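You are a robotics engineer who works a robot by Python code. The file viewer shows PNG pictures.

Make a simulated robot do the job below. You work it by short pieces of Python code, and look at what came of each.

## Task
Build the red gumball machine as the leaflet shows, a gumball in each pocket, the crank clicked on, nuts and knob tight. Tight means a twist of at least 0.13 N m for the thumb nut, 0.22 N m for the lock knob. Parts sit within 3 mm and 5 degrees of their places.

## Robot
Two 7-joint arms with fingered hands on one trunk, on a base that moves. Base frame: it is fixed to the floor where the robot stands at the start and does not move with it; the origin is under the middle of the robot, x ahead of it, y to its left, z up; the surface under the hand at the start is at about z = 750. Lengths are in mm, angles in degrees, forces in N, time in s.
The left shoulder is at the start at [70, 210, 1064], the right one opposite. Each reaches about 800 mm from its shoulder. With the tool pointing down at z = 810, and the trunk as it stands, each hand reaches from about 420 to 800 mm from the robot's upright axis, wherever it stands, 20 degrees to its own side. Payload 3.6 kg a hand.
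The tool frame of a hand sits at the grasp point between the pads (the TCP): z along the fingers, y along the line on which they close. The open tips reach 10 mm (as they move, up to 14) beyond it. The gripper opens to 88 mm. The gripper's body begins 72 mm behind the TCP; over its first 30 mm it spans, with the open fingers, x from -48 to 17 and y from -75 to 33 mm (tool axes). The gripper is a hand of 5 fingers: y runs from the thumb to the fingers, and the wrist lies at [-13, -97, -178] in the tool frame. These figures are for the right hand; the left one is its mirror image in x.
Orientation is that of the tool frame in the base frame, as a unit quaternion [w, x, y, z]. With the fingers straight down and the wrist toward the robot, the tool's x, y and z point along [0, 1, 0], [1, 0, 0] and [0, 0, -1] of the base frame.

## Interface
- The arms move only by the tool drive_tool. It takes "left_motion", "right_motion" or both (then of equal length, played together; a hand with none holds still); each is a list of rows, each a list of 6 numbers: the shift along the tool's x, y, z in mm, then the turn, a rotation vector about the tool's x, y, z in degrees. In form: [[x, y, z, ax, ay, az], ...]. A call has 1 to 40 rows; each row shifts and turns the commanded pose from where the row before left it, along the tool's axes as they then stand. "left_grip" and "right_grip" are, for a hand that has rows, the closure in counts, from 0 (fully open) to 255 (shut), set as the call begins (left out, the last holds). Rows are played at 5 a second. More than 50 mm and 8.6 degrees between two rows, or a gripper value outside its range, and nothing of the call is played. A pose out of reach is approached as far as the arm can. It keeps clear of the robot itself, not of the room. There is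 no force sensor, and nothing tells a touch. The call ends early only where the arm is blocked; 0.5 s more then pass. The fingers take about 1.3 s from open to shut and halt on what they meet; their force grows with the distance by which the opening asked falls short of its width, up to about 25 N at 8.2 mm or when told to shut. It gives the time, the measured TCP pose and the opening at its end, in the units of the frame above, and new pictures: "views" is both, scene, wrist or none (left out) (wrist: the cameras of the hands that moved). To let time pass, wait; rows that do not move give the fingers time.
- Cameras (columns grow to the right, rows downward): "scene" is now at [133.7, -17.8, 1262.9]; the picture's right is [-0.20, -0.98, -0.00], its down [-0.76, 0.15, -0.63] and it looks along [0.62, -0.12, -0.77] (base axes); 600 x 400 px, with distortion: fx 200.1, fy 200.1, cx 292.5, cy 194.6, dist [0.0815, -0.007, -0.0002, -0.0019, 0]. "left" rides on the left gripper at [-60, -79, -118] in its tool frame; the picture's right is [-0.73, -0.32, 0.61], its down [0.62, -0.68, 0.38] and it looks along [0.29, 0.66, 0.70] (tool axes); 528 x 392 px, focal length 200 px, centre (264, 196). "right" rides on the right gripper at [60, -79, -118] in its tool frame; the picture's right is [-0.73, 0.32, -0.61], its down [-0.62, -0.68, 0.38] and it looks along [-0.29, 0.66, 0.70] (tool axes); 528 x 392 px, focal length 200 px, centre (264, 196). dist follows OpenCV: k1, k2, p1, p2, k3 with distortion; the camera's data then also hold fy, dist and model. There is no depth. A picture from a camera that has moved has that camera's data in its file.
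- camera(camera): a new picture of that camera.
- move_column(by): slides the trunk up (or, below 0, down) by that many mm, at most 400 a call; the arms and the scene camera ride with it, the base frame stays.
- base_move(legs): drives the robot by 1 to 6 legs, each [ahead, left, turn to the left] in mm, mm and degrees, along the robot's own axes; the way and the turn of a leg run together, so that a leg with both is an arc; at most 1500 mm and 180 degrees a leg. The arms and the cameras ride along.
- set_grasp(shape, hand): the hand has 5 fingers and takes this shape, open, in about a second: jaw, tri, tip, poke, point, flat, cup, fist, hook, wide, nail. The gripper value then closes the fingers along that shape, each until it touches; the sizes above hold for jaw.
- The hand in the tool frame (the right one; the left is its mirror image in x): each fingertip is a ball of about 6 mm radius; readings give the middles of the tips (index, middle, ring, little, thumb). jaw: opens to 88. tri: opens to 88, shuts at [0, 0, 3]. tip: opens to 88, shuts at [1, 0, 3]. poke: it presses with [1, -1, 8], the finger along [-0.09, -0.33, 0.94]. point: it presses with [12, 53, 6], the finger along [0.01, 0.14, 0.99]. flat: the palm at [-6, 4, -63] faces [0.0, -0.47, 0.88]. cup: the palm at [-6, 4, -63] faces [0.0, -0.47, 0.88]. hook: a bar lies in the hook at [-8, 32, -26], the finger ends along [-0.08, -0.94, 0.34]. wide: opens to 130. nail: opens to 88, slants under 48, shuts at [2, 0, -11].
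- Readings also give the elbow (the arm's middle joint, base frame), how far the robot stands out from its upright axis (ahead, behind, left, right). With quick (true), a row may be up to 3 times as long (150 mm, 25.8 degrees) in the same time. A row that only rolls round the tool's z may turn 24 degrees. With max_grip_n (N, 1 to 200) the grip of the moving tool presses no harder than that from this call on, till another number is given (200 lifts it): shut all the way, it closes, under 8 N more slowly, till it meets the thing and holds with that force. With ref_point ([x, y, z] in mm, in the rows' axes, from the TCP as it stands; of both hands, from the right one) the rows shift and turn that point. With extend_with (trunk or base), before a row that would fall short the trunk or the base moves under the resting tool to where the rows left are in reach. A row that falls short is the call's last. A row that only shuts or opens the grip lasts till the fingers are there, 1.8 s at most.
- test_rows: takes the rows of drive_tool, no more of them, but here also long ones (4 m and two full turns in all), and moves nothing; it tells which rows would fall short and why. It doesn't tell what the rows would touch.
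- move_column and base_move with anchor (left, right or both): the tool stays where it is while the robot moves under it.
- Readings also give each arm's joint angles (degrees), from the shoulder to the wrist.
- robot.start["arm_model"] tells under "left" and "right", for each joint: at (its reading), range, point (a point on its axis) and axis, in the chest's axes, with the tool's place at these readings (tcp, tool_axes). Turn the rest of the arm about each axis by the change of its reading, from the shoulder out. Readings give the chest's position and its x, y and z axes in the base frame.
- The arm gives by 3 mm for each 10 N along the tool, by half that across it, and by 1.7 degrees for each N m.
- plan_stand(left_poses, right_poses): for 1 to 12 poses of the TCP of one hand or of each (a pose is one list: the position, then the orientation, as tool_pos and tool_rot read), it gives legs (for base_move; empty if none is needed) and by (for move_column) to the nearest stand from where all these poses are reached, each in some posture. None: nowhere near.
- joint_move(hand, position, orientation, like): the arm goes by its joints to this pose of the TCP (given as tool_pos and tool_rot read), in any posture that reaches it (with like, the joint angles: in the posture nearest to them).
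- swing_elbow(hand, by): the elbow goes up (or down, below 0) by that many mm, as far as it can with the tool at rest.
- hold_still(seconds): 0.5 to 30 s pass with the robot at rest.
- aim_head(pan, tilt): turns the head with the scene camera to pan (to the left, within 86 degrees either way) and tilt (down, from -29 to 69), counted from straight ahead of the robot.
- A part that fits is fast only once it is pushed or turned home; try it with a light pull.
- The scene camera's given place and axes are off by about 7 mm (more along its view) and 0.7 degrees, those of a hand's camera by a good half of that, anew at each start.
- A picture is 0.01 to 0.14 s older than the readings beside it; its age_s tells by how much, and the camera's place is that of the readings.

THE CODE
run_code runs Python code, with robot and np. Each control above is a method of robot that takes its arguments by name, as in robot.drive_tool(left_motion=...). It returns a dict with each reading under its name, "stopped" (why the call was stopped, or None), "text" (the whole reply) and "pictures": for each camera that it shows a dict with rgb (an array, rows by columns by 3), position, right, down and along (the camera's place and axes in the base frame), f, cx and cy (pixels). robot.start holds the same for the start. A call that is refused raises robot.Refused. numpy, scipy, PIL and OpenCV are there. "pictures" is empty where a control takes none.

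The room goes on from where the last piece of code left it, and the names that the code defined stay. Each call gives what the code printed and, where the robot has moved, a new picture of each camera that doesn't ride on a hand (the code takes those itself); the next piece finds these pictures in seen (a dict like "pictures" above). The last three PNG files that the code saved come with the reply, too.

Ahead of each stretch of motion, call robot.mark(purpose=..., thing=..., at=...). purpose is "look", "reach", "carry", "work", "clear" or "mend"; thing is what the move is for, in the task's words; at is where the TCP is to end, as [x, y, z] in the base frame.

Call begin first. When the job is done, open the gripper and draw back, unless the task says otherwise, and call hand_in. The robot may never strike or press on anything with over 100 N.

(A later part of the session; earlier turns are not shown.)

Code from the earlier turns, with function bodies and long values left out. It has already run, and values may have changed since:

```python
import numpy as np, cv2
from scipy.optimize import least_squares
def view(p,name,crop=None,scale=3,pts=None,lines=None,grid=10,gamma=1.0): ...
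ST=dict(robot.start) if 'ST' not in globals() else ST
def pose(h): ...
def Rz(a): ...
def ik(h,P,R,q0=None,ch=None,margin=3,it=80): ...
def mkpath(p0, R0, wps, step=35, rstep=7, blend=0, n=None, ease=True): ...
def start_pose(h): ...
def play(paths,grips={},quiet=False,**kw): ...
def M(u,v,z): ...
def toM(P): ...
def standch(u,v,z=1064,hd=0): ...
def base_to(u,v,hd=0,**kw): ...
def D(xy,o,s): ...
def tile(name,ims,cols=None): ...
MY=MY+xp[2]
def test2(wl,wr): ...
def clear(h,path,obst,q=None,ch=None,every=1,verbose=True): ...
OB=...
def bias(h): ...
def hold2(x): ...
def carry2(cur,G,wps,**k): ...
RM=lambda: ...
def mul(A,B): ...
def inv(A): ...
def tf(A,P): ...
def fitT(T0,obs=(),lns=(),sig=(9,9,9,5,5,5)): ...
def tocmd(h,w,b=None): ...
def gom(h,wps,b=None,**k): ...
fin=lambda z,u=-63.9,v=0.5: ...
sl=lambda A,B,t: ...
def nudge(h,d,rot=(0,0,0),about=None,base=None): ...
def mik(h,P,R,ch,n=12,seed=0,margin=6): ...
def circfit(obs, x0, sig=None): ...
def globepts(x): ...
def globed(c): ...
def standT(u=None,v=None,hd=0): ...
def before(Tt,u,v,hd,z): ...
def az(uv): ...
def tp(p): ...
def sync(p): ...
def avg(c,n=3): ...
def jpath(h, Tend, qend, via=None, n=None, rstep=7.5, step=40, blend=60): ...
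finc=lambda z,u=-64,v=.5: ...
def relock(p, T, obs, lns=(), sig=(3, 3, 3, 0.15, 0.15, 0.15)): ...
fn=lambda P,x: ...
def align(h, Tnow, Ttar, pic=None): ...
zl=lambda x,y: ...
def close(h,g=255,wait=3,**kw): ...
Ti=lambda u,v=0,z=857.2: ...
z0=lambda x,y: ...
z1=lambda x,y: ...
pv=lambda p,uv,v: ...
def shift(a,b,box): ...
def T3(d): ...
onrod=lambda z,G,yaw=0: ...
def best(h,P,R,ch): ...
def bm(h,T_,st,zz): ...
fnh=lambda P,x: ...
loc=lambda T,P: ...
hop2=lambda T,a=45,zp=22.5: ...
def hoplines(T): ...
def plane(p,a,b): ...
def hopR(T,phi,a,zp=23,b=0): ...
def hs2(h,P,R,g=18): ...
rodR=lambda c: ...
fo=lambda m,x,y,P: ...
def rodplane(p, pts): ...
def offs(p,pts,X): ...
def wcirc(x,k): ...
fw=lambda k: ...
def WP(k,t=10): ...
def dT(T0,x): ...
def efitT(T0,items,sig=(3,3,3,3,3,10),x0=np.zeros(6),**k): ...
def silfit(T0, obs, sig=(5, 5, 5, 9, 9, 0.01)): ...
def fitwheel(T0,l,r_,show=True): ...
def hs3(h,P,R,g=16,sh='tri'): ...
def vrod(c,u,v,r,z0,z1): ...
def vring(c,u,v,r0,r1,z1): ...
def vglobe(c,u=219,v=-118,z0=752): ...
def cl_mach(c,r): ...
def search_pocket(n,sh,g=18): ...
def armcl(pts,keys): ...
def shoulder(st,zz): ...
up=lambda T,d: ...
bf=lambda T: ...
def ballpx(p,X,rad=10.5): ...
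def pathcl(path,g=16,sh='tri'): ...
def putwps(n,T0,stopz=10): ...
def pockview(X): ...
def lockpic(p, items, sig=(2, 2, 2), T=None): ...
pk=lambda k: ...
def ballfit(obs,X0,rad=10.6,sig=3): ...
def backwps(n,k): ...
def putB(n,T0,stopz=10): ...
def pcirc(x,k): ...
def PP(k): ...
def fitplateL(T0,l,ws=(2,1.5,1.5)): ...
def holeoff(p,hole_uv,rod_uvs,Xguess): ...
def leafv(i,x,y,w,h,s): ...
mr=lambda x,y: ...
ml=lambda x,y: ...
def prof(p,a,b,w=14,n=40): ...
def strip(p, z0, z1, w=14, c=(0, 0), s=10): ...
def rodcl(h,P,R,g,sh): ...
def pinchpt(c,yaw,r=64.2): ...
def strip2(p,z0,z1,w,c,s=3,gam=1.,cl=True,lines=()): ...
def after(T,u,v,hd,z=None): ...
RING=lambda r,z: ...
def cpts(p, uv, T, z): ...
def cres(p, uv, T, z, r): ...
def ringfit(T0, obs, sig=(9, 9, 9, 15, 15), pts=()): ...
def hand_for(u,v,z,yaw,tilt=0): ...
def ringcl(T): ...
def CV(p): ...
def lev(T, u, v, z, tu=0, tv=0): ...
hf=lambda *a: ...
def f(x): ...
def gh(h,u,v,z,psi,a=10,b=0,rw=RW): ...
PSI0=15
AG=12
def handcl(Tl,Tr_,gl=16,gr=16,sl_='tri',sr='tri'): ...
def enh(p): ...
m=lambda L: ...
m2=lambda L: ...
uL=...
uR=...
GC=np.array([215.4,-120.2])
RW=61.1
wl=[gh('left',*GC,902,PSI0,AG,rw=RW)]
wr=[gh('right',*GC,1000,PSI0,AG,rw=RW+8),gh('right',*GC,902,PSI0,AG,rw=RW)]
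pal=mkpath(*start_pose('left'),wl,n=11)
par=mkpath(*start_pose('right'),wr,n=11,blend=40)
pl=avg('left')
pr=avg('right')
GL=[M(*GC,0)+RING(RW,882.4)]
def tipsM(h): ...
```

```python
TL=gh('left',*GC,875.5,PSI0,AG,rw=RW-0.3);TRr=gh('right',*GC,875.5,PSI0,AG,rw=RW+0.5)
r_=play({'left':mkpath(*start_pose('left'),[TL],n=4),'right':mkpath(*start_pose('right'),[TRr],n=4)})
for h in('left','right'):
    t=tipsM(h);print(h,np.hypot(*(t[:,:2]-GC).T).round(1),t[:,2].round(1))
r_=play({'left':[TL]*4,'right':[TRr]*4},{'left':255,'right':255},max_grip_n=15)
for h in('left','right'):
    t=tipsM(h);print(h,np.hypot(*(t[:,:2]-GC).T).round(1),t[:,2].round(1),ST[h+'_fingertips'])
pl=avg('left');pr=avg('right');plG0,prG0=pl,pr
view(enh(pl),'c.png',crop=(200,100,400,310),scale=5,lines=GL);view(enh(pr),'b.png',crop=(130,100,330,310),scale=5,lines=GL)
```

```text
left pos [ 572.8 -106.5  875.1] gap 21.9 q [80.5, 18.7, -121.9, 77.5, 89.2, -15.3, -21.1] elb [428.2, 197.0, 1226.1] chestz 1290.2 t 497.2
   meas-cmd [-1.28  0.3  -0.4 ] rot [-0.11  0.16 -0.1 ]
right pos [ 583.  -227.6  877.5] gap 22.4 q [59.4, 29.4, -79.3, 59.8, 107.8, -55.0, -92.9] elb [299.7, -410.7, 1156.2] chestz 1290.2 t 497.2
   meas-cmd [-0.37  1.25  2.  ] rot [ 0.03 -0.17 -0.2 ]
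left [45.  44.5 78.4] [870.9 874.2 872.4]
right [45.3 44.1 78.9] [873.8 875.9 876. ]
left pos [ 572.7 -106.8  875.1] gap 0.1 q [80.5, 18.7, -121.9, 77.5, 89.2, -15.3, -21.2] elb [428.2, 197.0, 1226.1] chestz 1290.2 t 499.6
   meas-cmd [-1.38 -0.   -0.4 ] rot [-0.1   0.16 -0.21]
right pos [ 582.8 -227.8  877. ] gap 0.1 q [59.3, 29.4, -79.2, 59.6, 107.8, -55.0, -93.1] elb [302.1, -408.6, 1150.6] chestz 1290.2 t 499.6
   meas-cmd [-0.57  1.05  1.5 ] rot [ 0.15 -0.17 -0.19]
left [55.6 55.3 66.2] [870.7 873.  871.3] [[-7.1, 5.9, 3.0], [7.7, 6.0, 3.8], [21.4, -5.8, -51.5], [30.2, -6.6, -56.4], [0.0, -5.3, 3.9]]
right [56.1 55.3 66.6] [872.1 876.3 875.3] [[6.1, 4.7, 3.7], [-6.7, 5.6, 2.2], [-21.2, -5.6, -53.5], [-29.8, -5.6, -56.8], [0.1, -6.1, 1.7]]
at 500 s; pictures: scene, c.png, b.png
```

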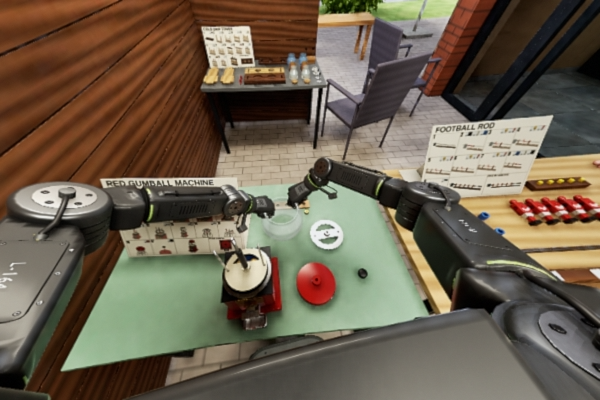

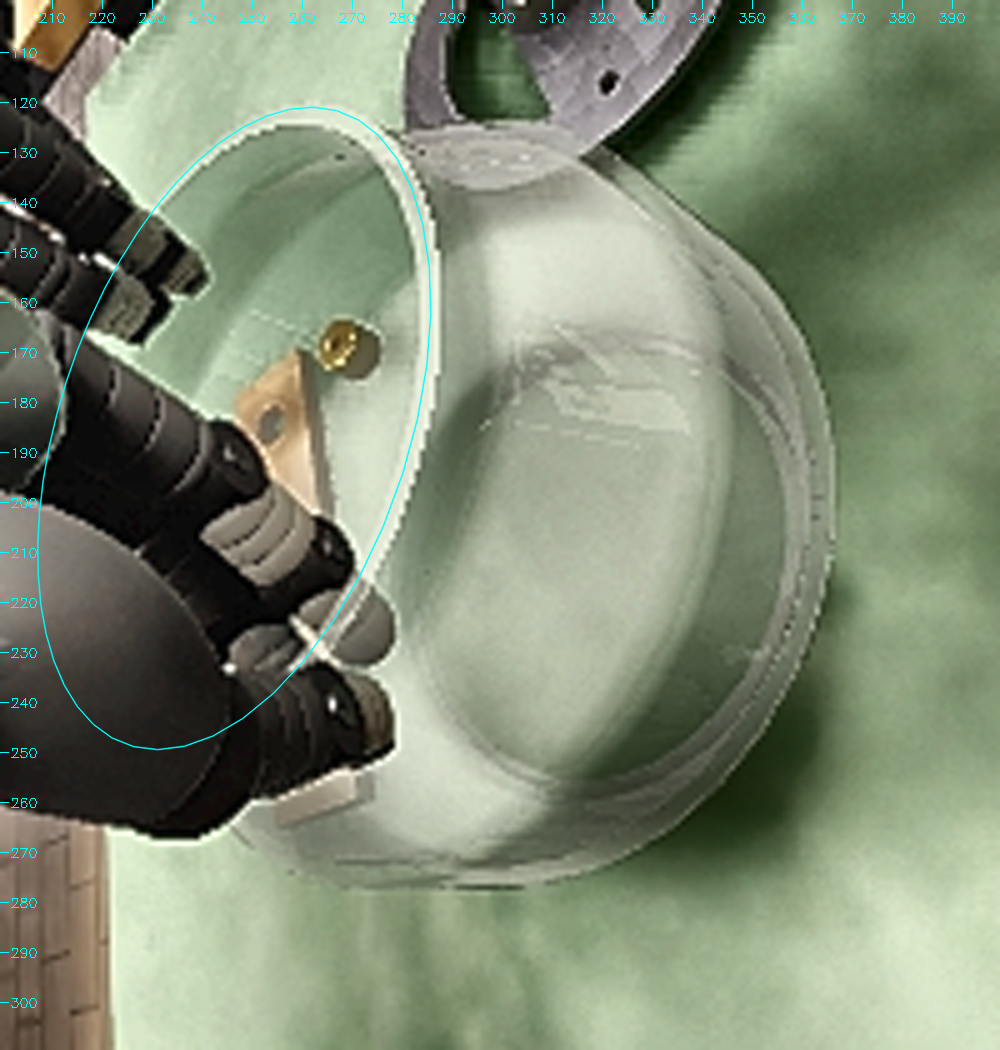

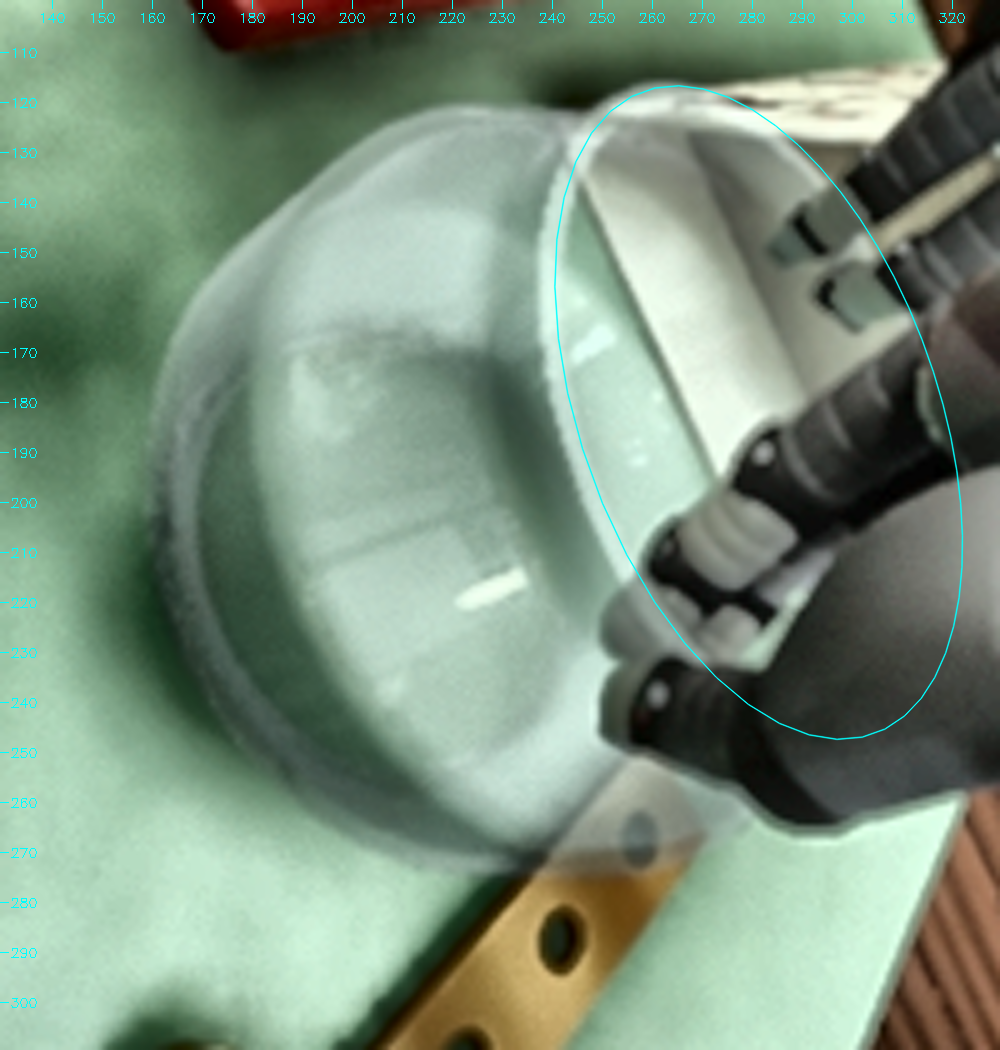

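```python
cur,G=hold2([GC[0],GC[1],751.7,0])
robot.mark(purpose='carry',thing='globe',at=[float(x) for x in gh('left',0,0,1034,42,AG,rw=RW)[0]])
cur,pp=carry2(cur,G,[(GC[0],GC[1],751.7+15,0)],n=4)
r_=play(pp)
pl=avg('left');pr=avg('right')
print(ST['left_fingertips'],ST['right_fingertips'])
tile('a.png',[view(enh(p),'x.png',crop=cr,scale=4) for p,cr in((plG0,(200,100,400,310)),(pl,(200,100,400,310)),(prG0,(130,100,330,310)),(pr,(130,100,330,310)))],cols=2)
```

```text
left pos [ 571.6 -106.5  891.2] gap 0.1 q [82.6, 19.6, -121.8, 79.9, 88.0, -16.3, -18.8] elb [431.7, 204.1, 1237.1] chestz 1290.3 t 501.0
   meas-cmd [-2.48  0.3   0.7 ] rot [-0.1   0.16 -0.21]
right pos [ 583.5 -228.7  889. ] gap 0.1 q [61.5, 30.9, -81.3, 62.6, 108.9, -54.6, -91.0] elb [298.7, -414.8, 1161.1] chestz 1290.3 t 501.0
   meas-cmd [ 0.13  0.15 -1.5 ] rot [ 0.15 -0.17 -0.19]
[[-7.6, 5.5, 3.2], [11.7, 4.4, 3.9], [20.7, -3.2, -55.1], [31.5, -5.2, -58.4], [0.7, -5.7, 2.9]] [[6.1, 4.7, 3.7], [-6.7, 5.6, 2.2], [-21.9, -3.9, -54.9], [-30.9, -5.1, -58.4], [0.1, -6.1, 1.7]]
at 501 s; pictures: scene, x.png, a.png
```

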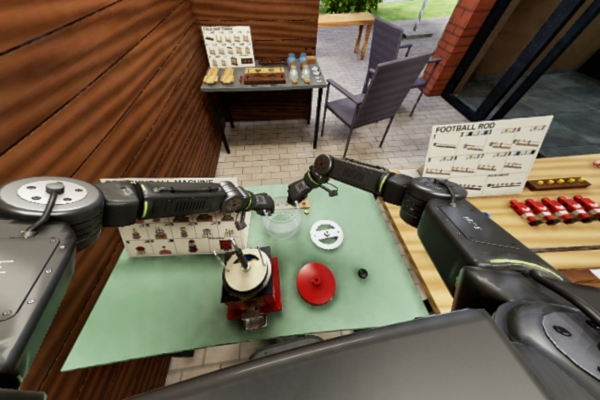

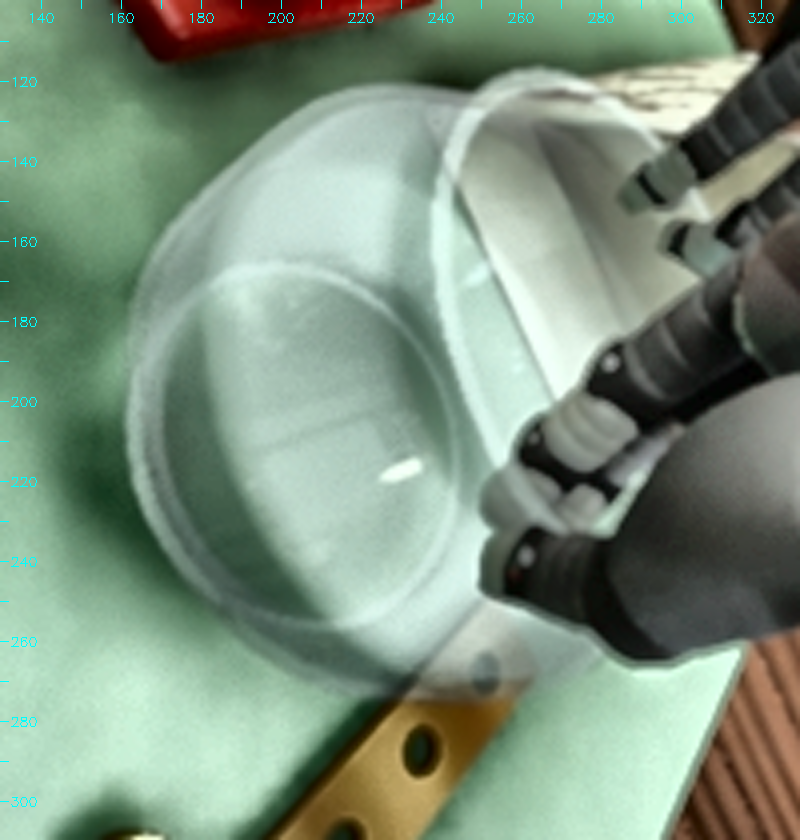

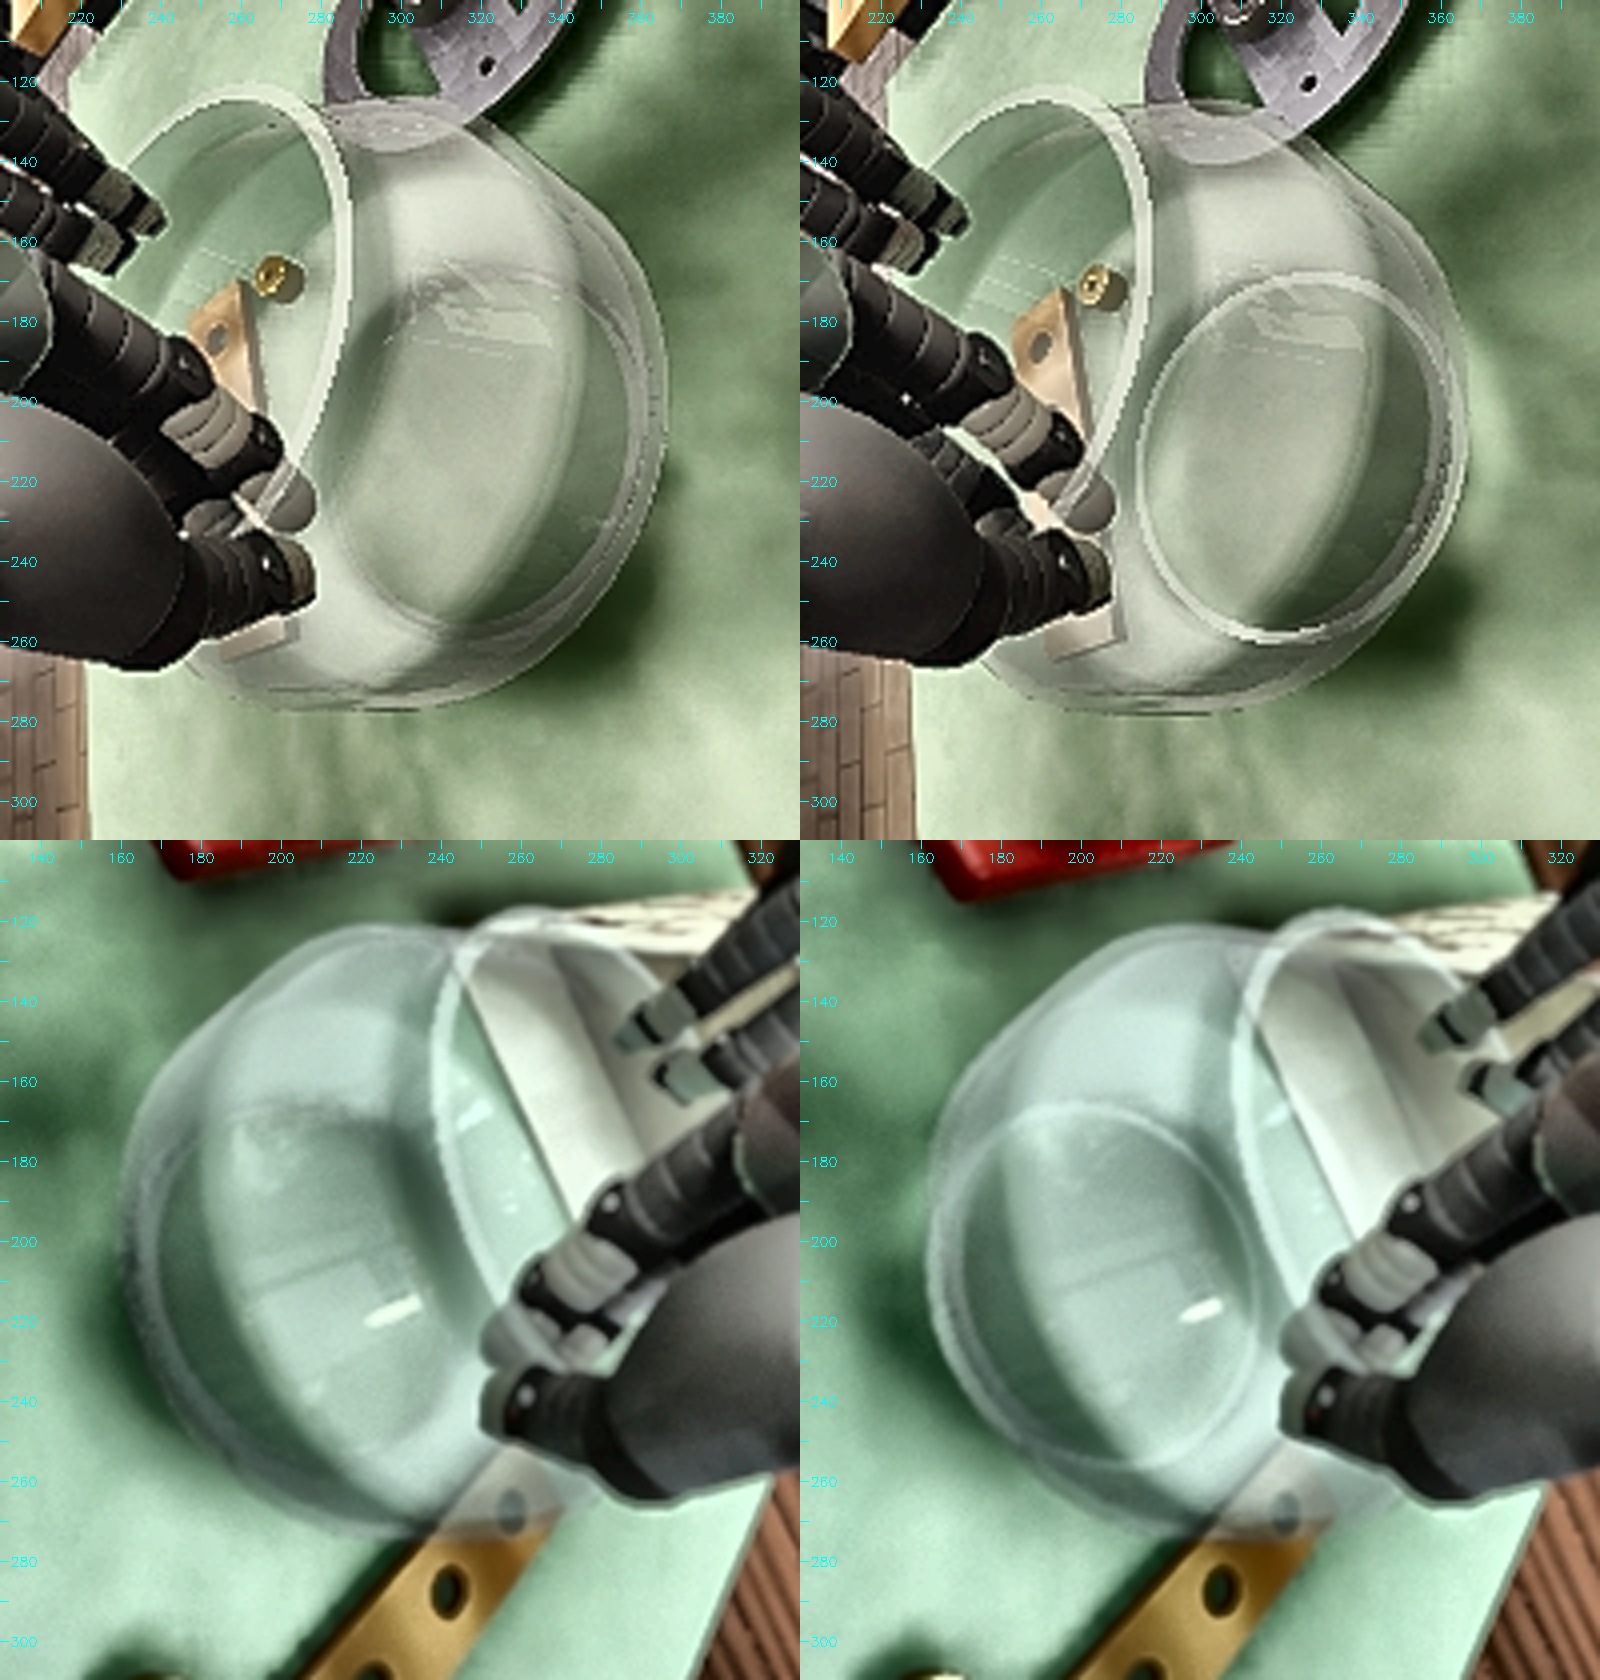

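```python
wps=[(GC[0],GC[1],810,0),(175,-100,970,0),(125,-78,1118,0)]
c2,pp=carry2(cur,G,wps,step=22,blend=40)
print(len(pp['left']),test2([pp['left'][i] for i in(4,10,-1)],[pp['right'][i] for i in(4,10,-1)]))
clear('left',pp['left'],{k:OB[k] for k in ['rod','rodL','rodR','leaf','wall']});clear('right',pp['right'],{k:OB[k] for k in ['stub','block']})
x,y,t_=ST['robot x, y, heading'];rel=Rz(-t_)@(M(125,-78,0)-[x,y,0]);print(rel)
for hd in(27,30,33):
    o=-(Rz(hd)@rel)[:2];S3=(o[0],o[1],hd);print(np.round(S3))
    ch3=standch(o[0],o[1],1290,hd)
    for h in('left','right'):
        T0=after(pp[h][-1],*S3);q0=ik(h,*pp[h][-1],np.array(ST[h+'_joint angles']))[0]
        pa=mkpath(*T0,[(T0[0]-[0,0,208],T0[1])],step=30)
        clear(h,pa,{k:OB[k] for k in ['rod','rodL','rodR','wall','stub','block']},q=q0,ch=ch3)
        print(rodcl(h,*pa[-1],6,'tri'),rodcl(h,*pa[-1],14,'tri'))
```

```text
19 every row is in reach
left fingertips at the last pose, as now bent (base frame): [[484.0, -54.0, 1238.0], [503.0, -53.0, 1241.0], [499.0, -45.0, 1300.0], [508.0, -42.0, 1306.0], [491.0, -43.0, 1239.0]]
right fingertips at the last pose, as now bent (base frame): [[495.0, -166.0, 1237.0], [507.0, -165.0, 1241.0], [510.0, -174.0, 1300.0], [519.0, -174.0, 1307.0], [501.0, -176.0, 1240.0]]
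left rows 19 ikerr 0.1 {'rod': (54, 6, 'hand12'), 'rodL': (70, 0, 'fore'), 'rodR': (80, 4, 'hand12'), 'leaf': (39, 0, 'hand4'), 'wall': (156, 18, 'fore')} q [ 124   42 -106  115  111  -48  -12]
right rows 19 ikerr 0.1 {'stub': (269, 0, 'fore'), 'block': (282, 0, 'fore')} q [ 95  42 -74 100 115 -74 -46]
[474.27 -15.24   0.  ]
[-429. -202.   27.]
left rows 9 ikerr 0.3 {'rod': (13, 5, 'hand0'), 'rodL': (2, 8, 'hand2'), 'rodR': (57, 8, 'hand0'), 'wall': (199, 5, 'fore'), 'stub': (607, 8, 'hand0'), 'block': (658, 8, 'hand0')} q [ 107   36 -126  116   73  -25    7]
{'rod': (22.1, 9), 'L': (10.2, 11), 'R': (65.8, 3)} {'rod': (22.1, 9), 'L': (10.2, 11), 'R': (65.8, 3)}
right rows 9 ikerr 0.1 {'rod': (14, 5, 'hand0'), 'rodL': (54, 7, 'hand1'), 'rodR': (17, 8, 'hand6'), 'wall': (538, 0, 'hand2'), 'stub': (327, 8, 'fore'), 'block': (334, 8, 'fore')} q [ 74  44 -84 101 101 -55 -57]
{'rod': (23.5, 9), 'L': (73.5, 7), 'R': (7.9, 3)} {'rod': (23.5, 9), 'L': (70.6, 6), 'R': (7.4, 2)}
[-418. -224.   30.]
left rows 9 ikerr 0.3 {'rod': (13, 5, 'hand0'), 'rodL': (0, 8, 'hand2'), 'rodR': (56, 8, 'hand0'), 'wall': (216, 8, 'fore'), 'stub': (606, 8, 'hand0'), 'block': (656, 8, 'hand0')} q [ 107   36 -126  116   73  -25    7]
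{'rod': (22.1, 9), 'L': (12.3, 11), 'R': (64.6, 3)} {'rod': (22.1, 9), 'L': (12.3, 11), 'R': (64.6, 3)}
right rows 9 ikerr 0.1 {'rod': (14, 5, 'hand0'), 'rodL': (52, 7, 'hand2'), 'rodR': (18, 6, 'hand0'), 'wall': (536, 0, 'hand2'), 'stub': (331, 8, 'fore'), 'block': (336, 8, 'fore')} q [ 74  44 -84 101 101 -55 -57]
{'rod': (23.5, 9), 'L': (72.4, 11), 'R': (9.3, 3)} {'rod': (23.5, 9), 'L': (69.8, 6), 'R': (9.3, 3)}
[-406. -246.   33.]
left rows 9 ikerr 0.3 {'rod': (13, 5, 'hand0'), 'rodL': (-2, 8, 'hand2'), 'rodR': (55, 6, 'hand0'), 'wall': (233, 8, 'fore'), 'stub': (605, 8, 'hand0'), 'block': (655, 8, 'hand0')} q [ 107   36 -126  116   73  -25    7]
{'rod': (22.1, 9), 'L': (14.4, 11), 'R': (63.3, 3)} {'rod': (22.1, 9), 'L': (14.4, 11), 'R': (63.3, 3)}
right rows 9 ikerr 0.1 {'rod': (14, 5, 'hand0'), 'rodL': (51, 8, 'hand2'), 'rodR': (19, 7, 'hand0'), 'wall': (534, 8, 'hand2'), 'stub': (336, 8, 'fore'), 'block': (340, 8, 'fore')} q [ 74  44 -84 101 101 -55 -57]
{'rod': (23.5, 9), 'L': (71.2, 11), 'R': (10.8, 3)} {'rod': (23.5, 9), 'L': (68.9, 6), 'R': (10.8, 3)}
at 501 s; pictures: scene
```

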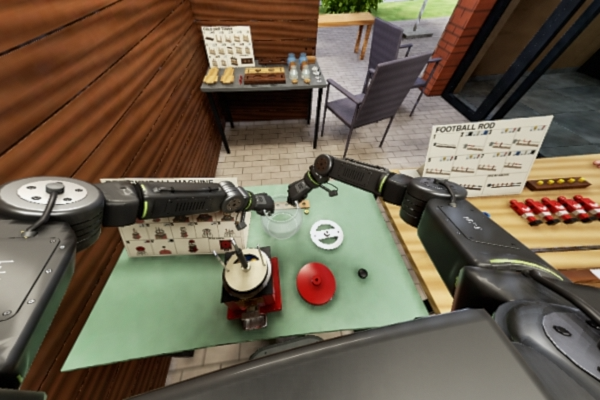

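```python
cur=c2
r_=play(pp)
pl=avg('left');pr=avg('right')
print(ST['left_fingertips'],ST['right_fingertips'])
tile('a.png',[view(enh(p),'x.png',crop=cr,scale=4) for p,cr in((pl,(200,100,400,310)),(pr,(130,100,330,310)))],cols=2)
```

```text
left pos [ 490.5  -49.3 1242.3] gap 0.1 q [125.0, 42.6, -106.3, 115.3, 111.6, -48.4, -11.9] elb [355.0, 322.2, 1420.7] chestz 1289.0 t 505.3
   meas-cmd [-2.54 -0.68  0.5 ] rot [-0.1   0.16 -0.21]
right pos [ 501.8 -169.7 1242.2] gap 0.1 q [98.6, 42.8, -77.6, 100.7, 116.7, -71.7, -46.4] elb [288.6, -468.8, 1330.0] chestz 1289.0 t 505.3
   meas-cmd [-0.52  0.97  0.4 ] rot [ 0.03 -0.17 -0.2 ]
[[-7.6, 5.5, 3.2], [11.7, 4.4, 3.9], [20.7, -3.2, -55.1], [31.5, -5.2, -58.4], [0.7, -5.7, 2.9]] [[6.1, 4.7, 3.7], [-9.2, 5.7, 3.4], [-21.9, -3.9, -54.9], [-30.9, -5.1, -58.4], [-1.1, -5.2, 1.9]]
at 505 s; pictures: scene, x.png, a.png
```

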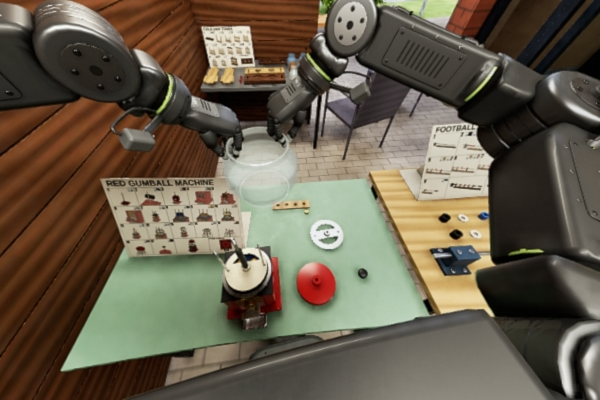

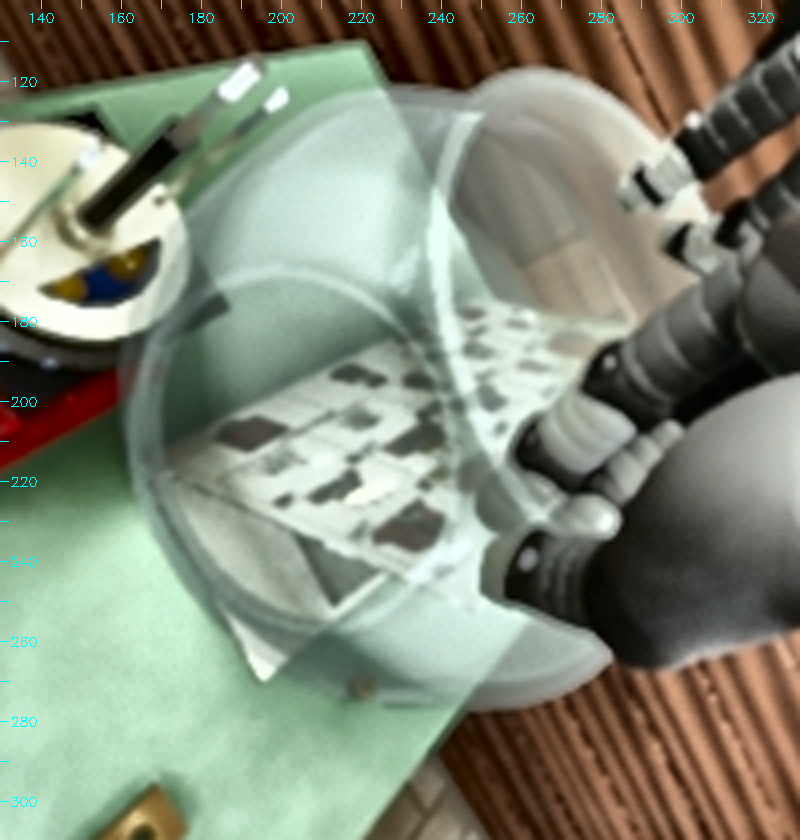

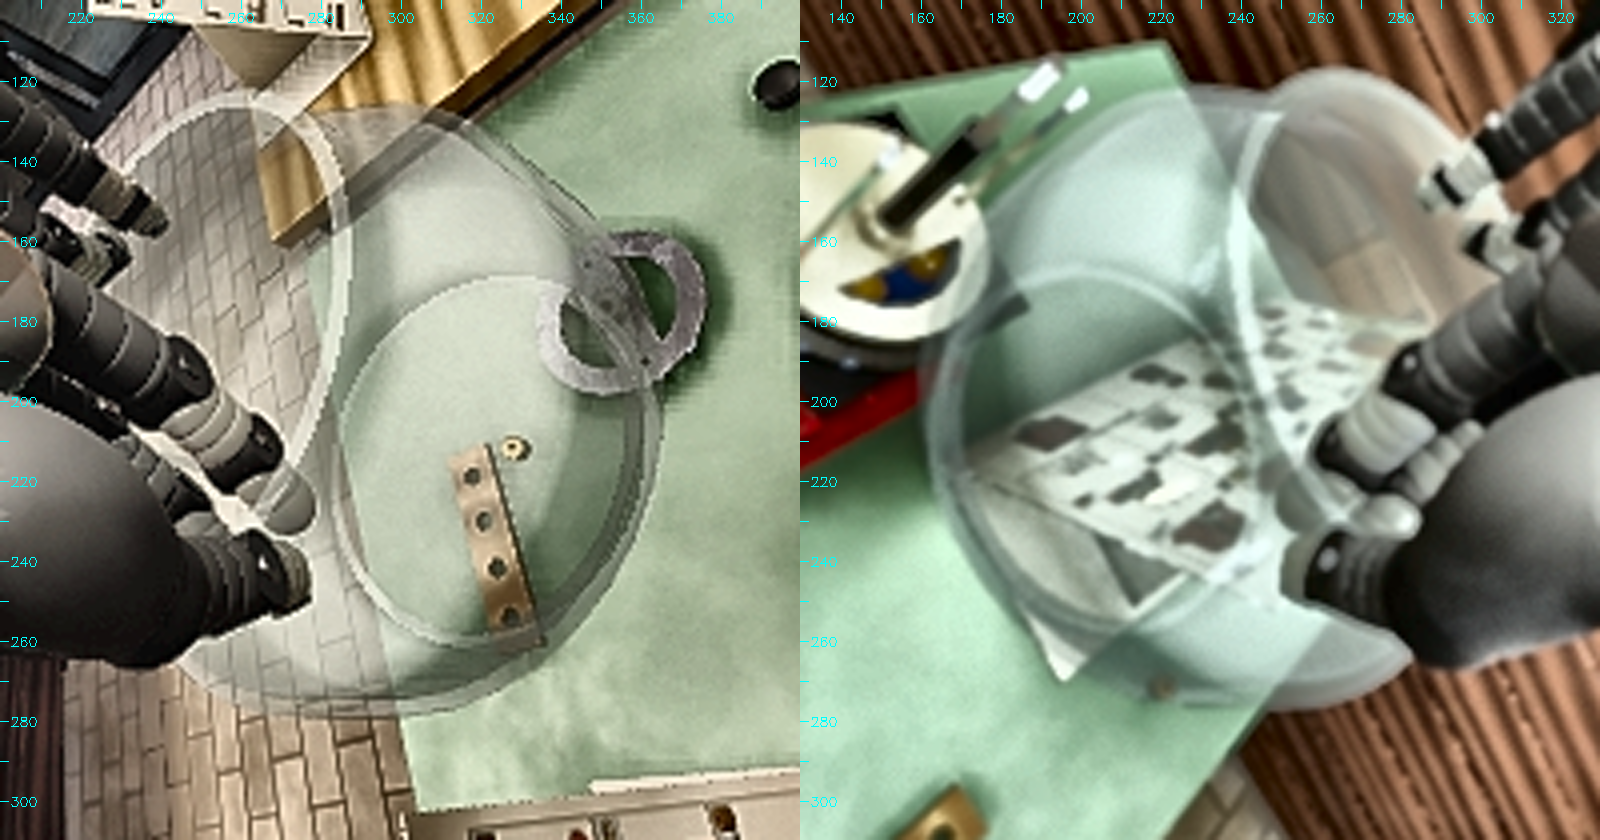

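```python
o=-(Rz(32)@rel)[:2]
r_=base_to(o[0],o[1],32)
pl=avg('left');pr=avg('right')
print(toM(pose('left')[0]),toM(pose('right')[0]),ST['left_fingertips'],ST['right_fingertips'])
view(enh(pl),'c.png',crop=(220,110,400,290),scale=6);view(enh(pr),'b.png',crop=(130,110,310,290),scale=6)
```

```text
base at [-412.72 -239.2     0.  ] 32.44899796022438 None [530.0, 267.0, 466.0, 469.0]
[ -47.27   44.98 1241.45] [  39.56  -41.05 1241.36] [[-7.6, 5.5, 3.2], [5.6, 5.1, 4.3], [20.7, -3.2, -55.1], [31.5, -5.2, -58.4], [-0.7, -6.4, 3.2]] [[6.6, 4.7, 3.8], [-5.1, 3.9, 2.9], [-21.9, -3.9, -54.9], [-30.9, -5.1, -58.4], [1.2, -6.0, 2.3]]
at 508 s; pictures: scene, c.png, b.png
```

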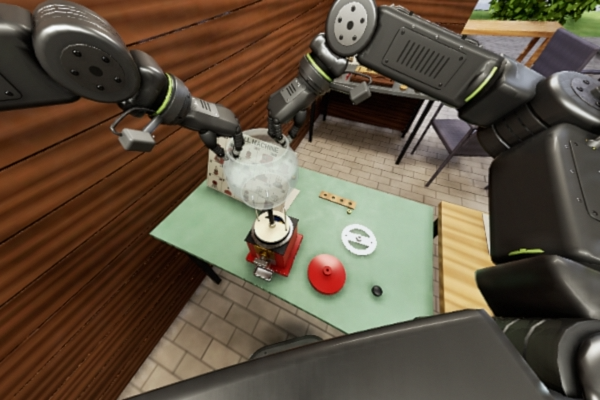

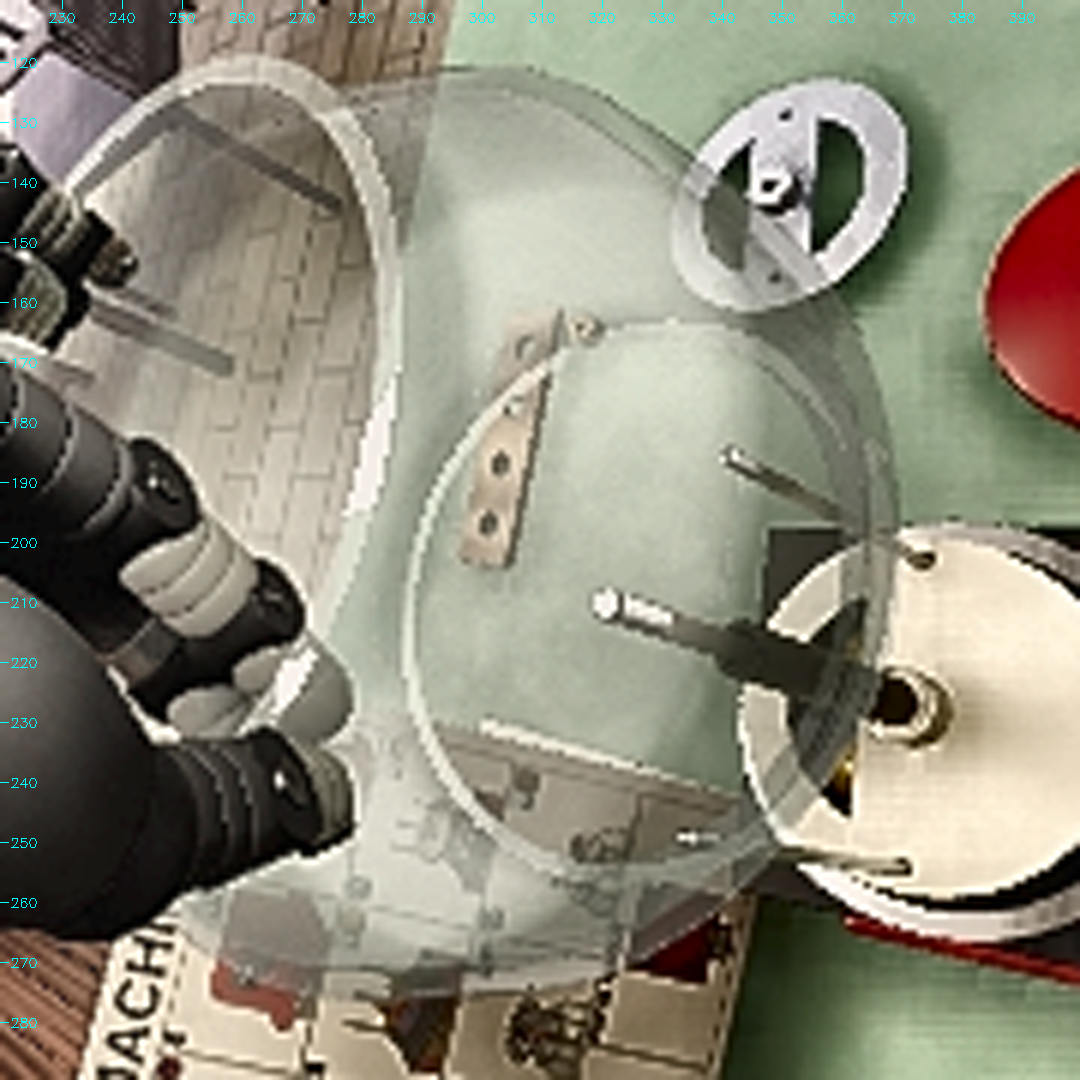

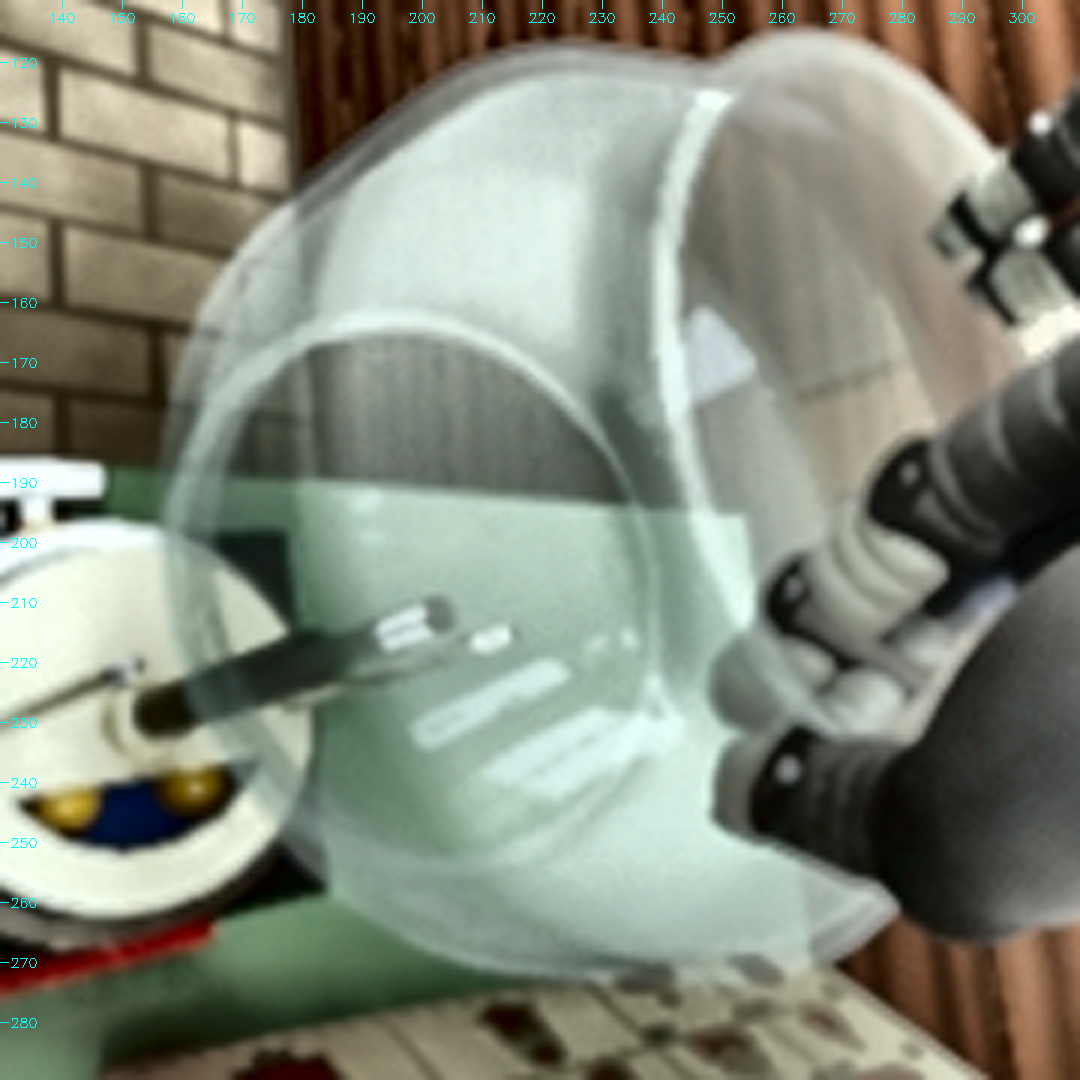

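```python
m=lambda L:[D(q,(220,110),6) for q in L];m2=lambda L:[D(q,(130,110),6) for q in L]
tL=m([(85,175),(150,103),(240,68),(320,95),(368,175),(390,300),(383,430),(355,540),(315,640)])
bL=m([(670,324),(560,348),(480,420),(425,525),(409,640),(430,750),(490,835),(570,875),(760,345),(830,405),(870,490),(882,590),(865,690)])
tR=m2([(715,95),(680,170),(664,280),(672,400),(700,520),(740,610),(810,40),(900,70),(980,145)])
bR=m2([(400,320),(300,340),(225,400),(183,500),(180,610),(210,720),(490,342),(570,398),(625,480),(650,590),(630,740),(570,815),(480,860)])
def globefit(T0,obs,sig=(15,15,15,10,10),free=True):
    def f(x):
        T=dT(T0,np.r_[x[:5],0]);r=[]
        for p,uv,top_ in obs: r.append(cres(p,uv,T,x[5] if top_ else 0,x[6]))
        return np.r_[np.concatenate(r),x[:5]/np.array(sig),(x[5]-GH)/(2 if free else .05),(x[6]-RW)/(1 if free else .05)]
    o=least_squares(f,np.r_[np.zeros(5),GH,RW],jac=lambda x:np.array([(f(x+d)-f(x-d))/.1 for d in np.eye(7)*.05]).T);T=dT(T0,np.r_[o.x[:5],0])
    print('foot',toM(T[0]).round(1),'top',toM(T[0]+T[1][:,2]*o.x[5]).round(1),'axis',np.degrees(Rz(-MY)@T[1][:,2])[:2].round(1),'H,R',o.x[5:].round(1),'res',np.round(f(o.x)[:-7],1));return T
GH=130.7
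T0=(M(-3,2,1118),Rz(MY))
Tg=globefit(T0,[(pl,tL,1),(pl,bL,0),(pr,tR,1),(pr,bR,0)])
globefit(T0,[(pl,tL,1),(pl,bL,0)],free=False);globefit(T0,[(pr,tR,1),(pr,bR,0)],free=False)
RODS=[np.array([M(0,v,930.7),M(0,v,z)]) for v,z in((0,1105.7),(49,1061.3),(-49,1061.3))]
L_=[tf(Tg,RING(RW,0)),tf(Tg,RING(RW,GH))]+RODS
tile('a.png',[view(enh(pl),'x.png',crop=(220,110,400,290),scale=5,lines=L_),view(enh(pr),'x.png',crop=(130,110,310,290),scale=5,lines=L_)])
```

```text
foot [  -7.3   -1.5 1115.4] top [  -4.     2.6 1245.6] axis [1.5 1.8] H,R [130.3  61.2] res [-0.6  0.5  0.6  0.7  0.1  0.   0.4  0.2  0.2  0.5  1.1  0.3 -0.3 -0.4  0.5  1.2  1.1  0.5  0.1 -0.5 -0.5  0.1 -0.9 -0.8 -0.4  0.2  0.8  0.6  0.2  0.6  0.6
 -0.6 -0.5 -0.2 -0.8 -0.8  0.4 -0.3 -0.  -0.3 -1.4 -0.7 -1.1 -0.7]
foot [  -7.6   -1.2 1116. ] top [  -5.1    2.8 1246.6] axis [1.1 1.7] H,R [130.7  61.1] res [-1.1  0.   0.1  0.4 -0.2 -0.2  0.2  0.   0.1  0.6  1.2  0.2 -0.5 -0.7  0.2  1.   0.9  0.7  0.3 -0.5 -0.6  0. ]
foot [  -7.7   -1.3 1115. ] top [  -3.5    2.6 1245.5] axis [1.8 1.7] H,R [130.7  61.1] res [-0.2 -0.3 -0.2  0.1  0.6  0.2  0.7  0.8  0.6 -0.7 -0.5 -0.2 -0.8 -0.7  0.5 -0.4 -0.1 -0.3 -1.3 -0.4 -0.6 -0.3]
at 508 s; pictures: x.png, a.png
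```

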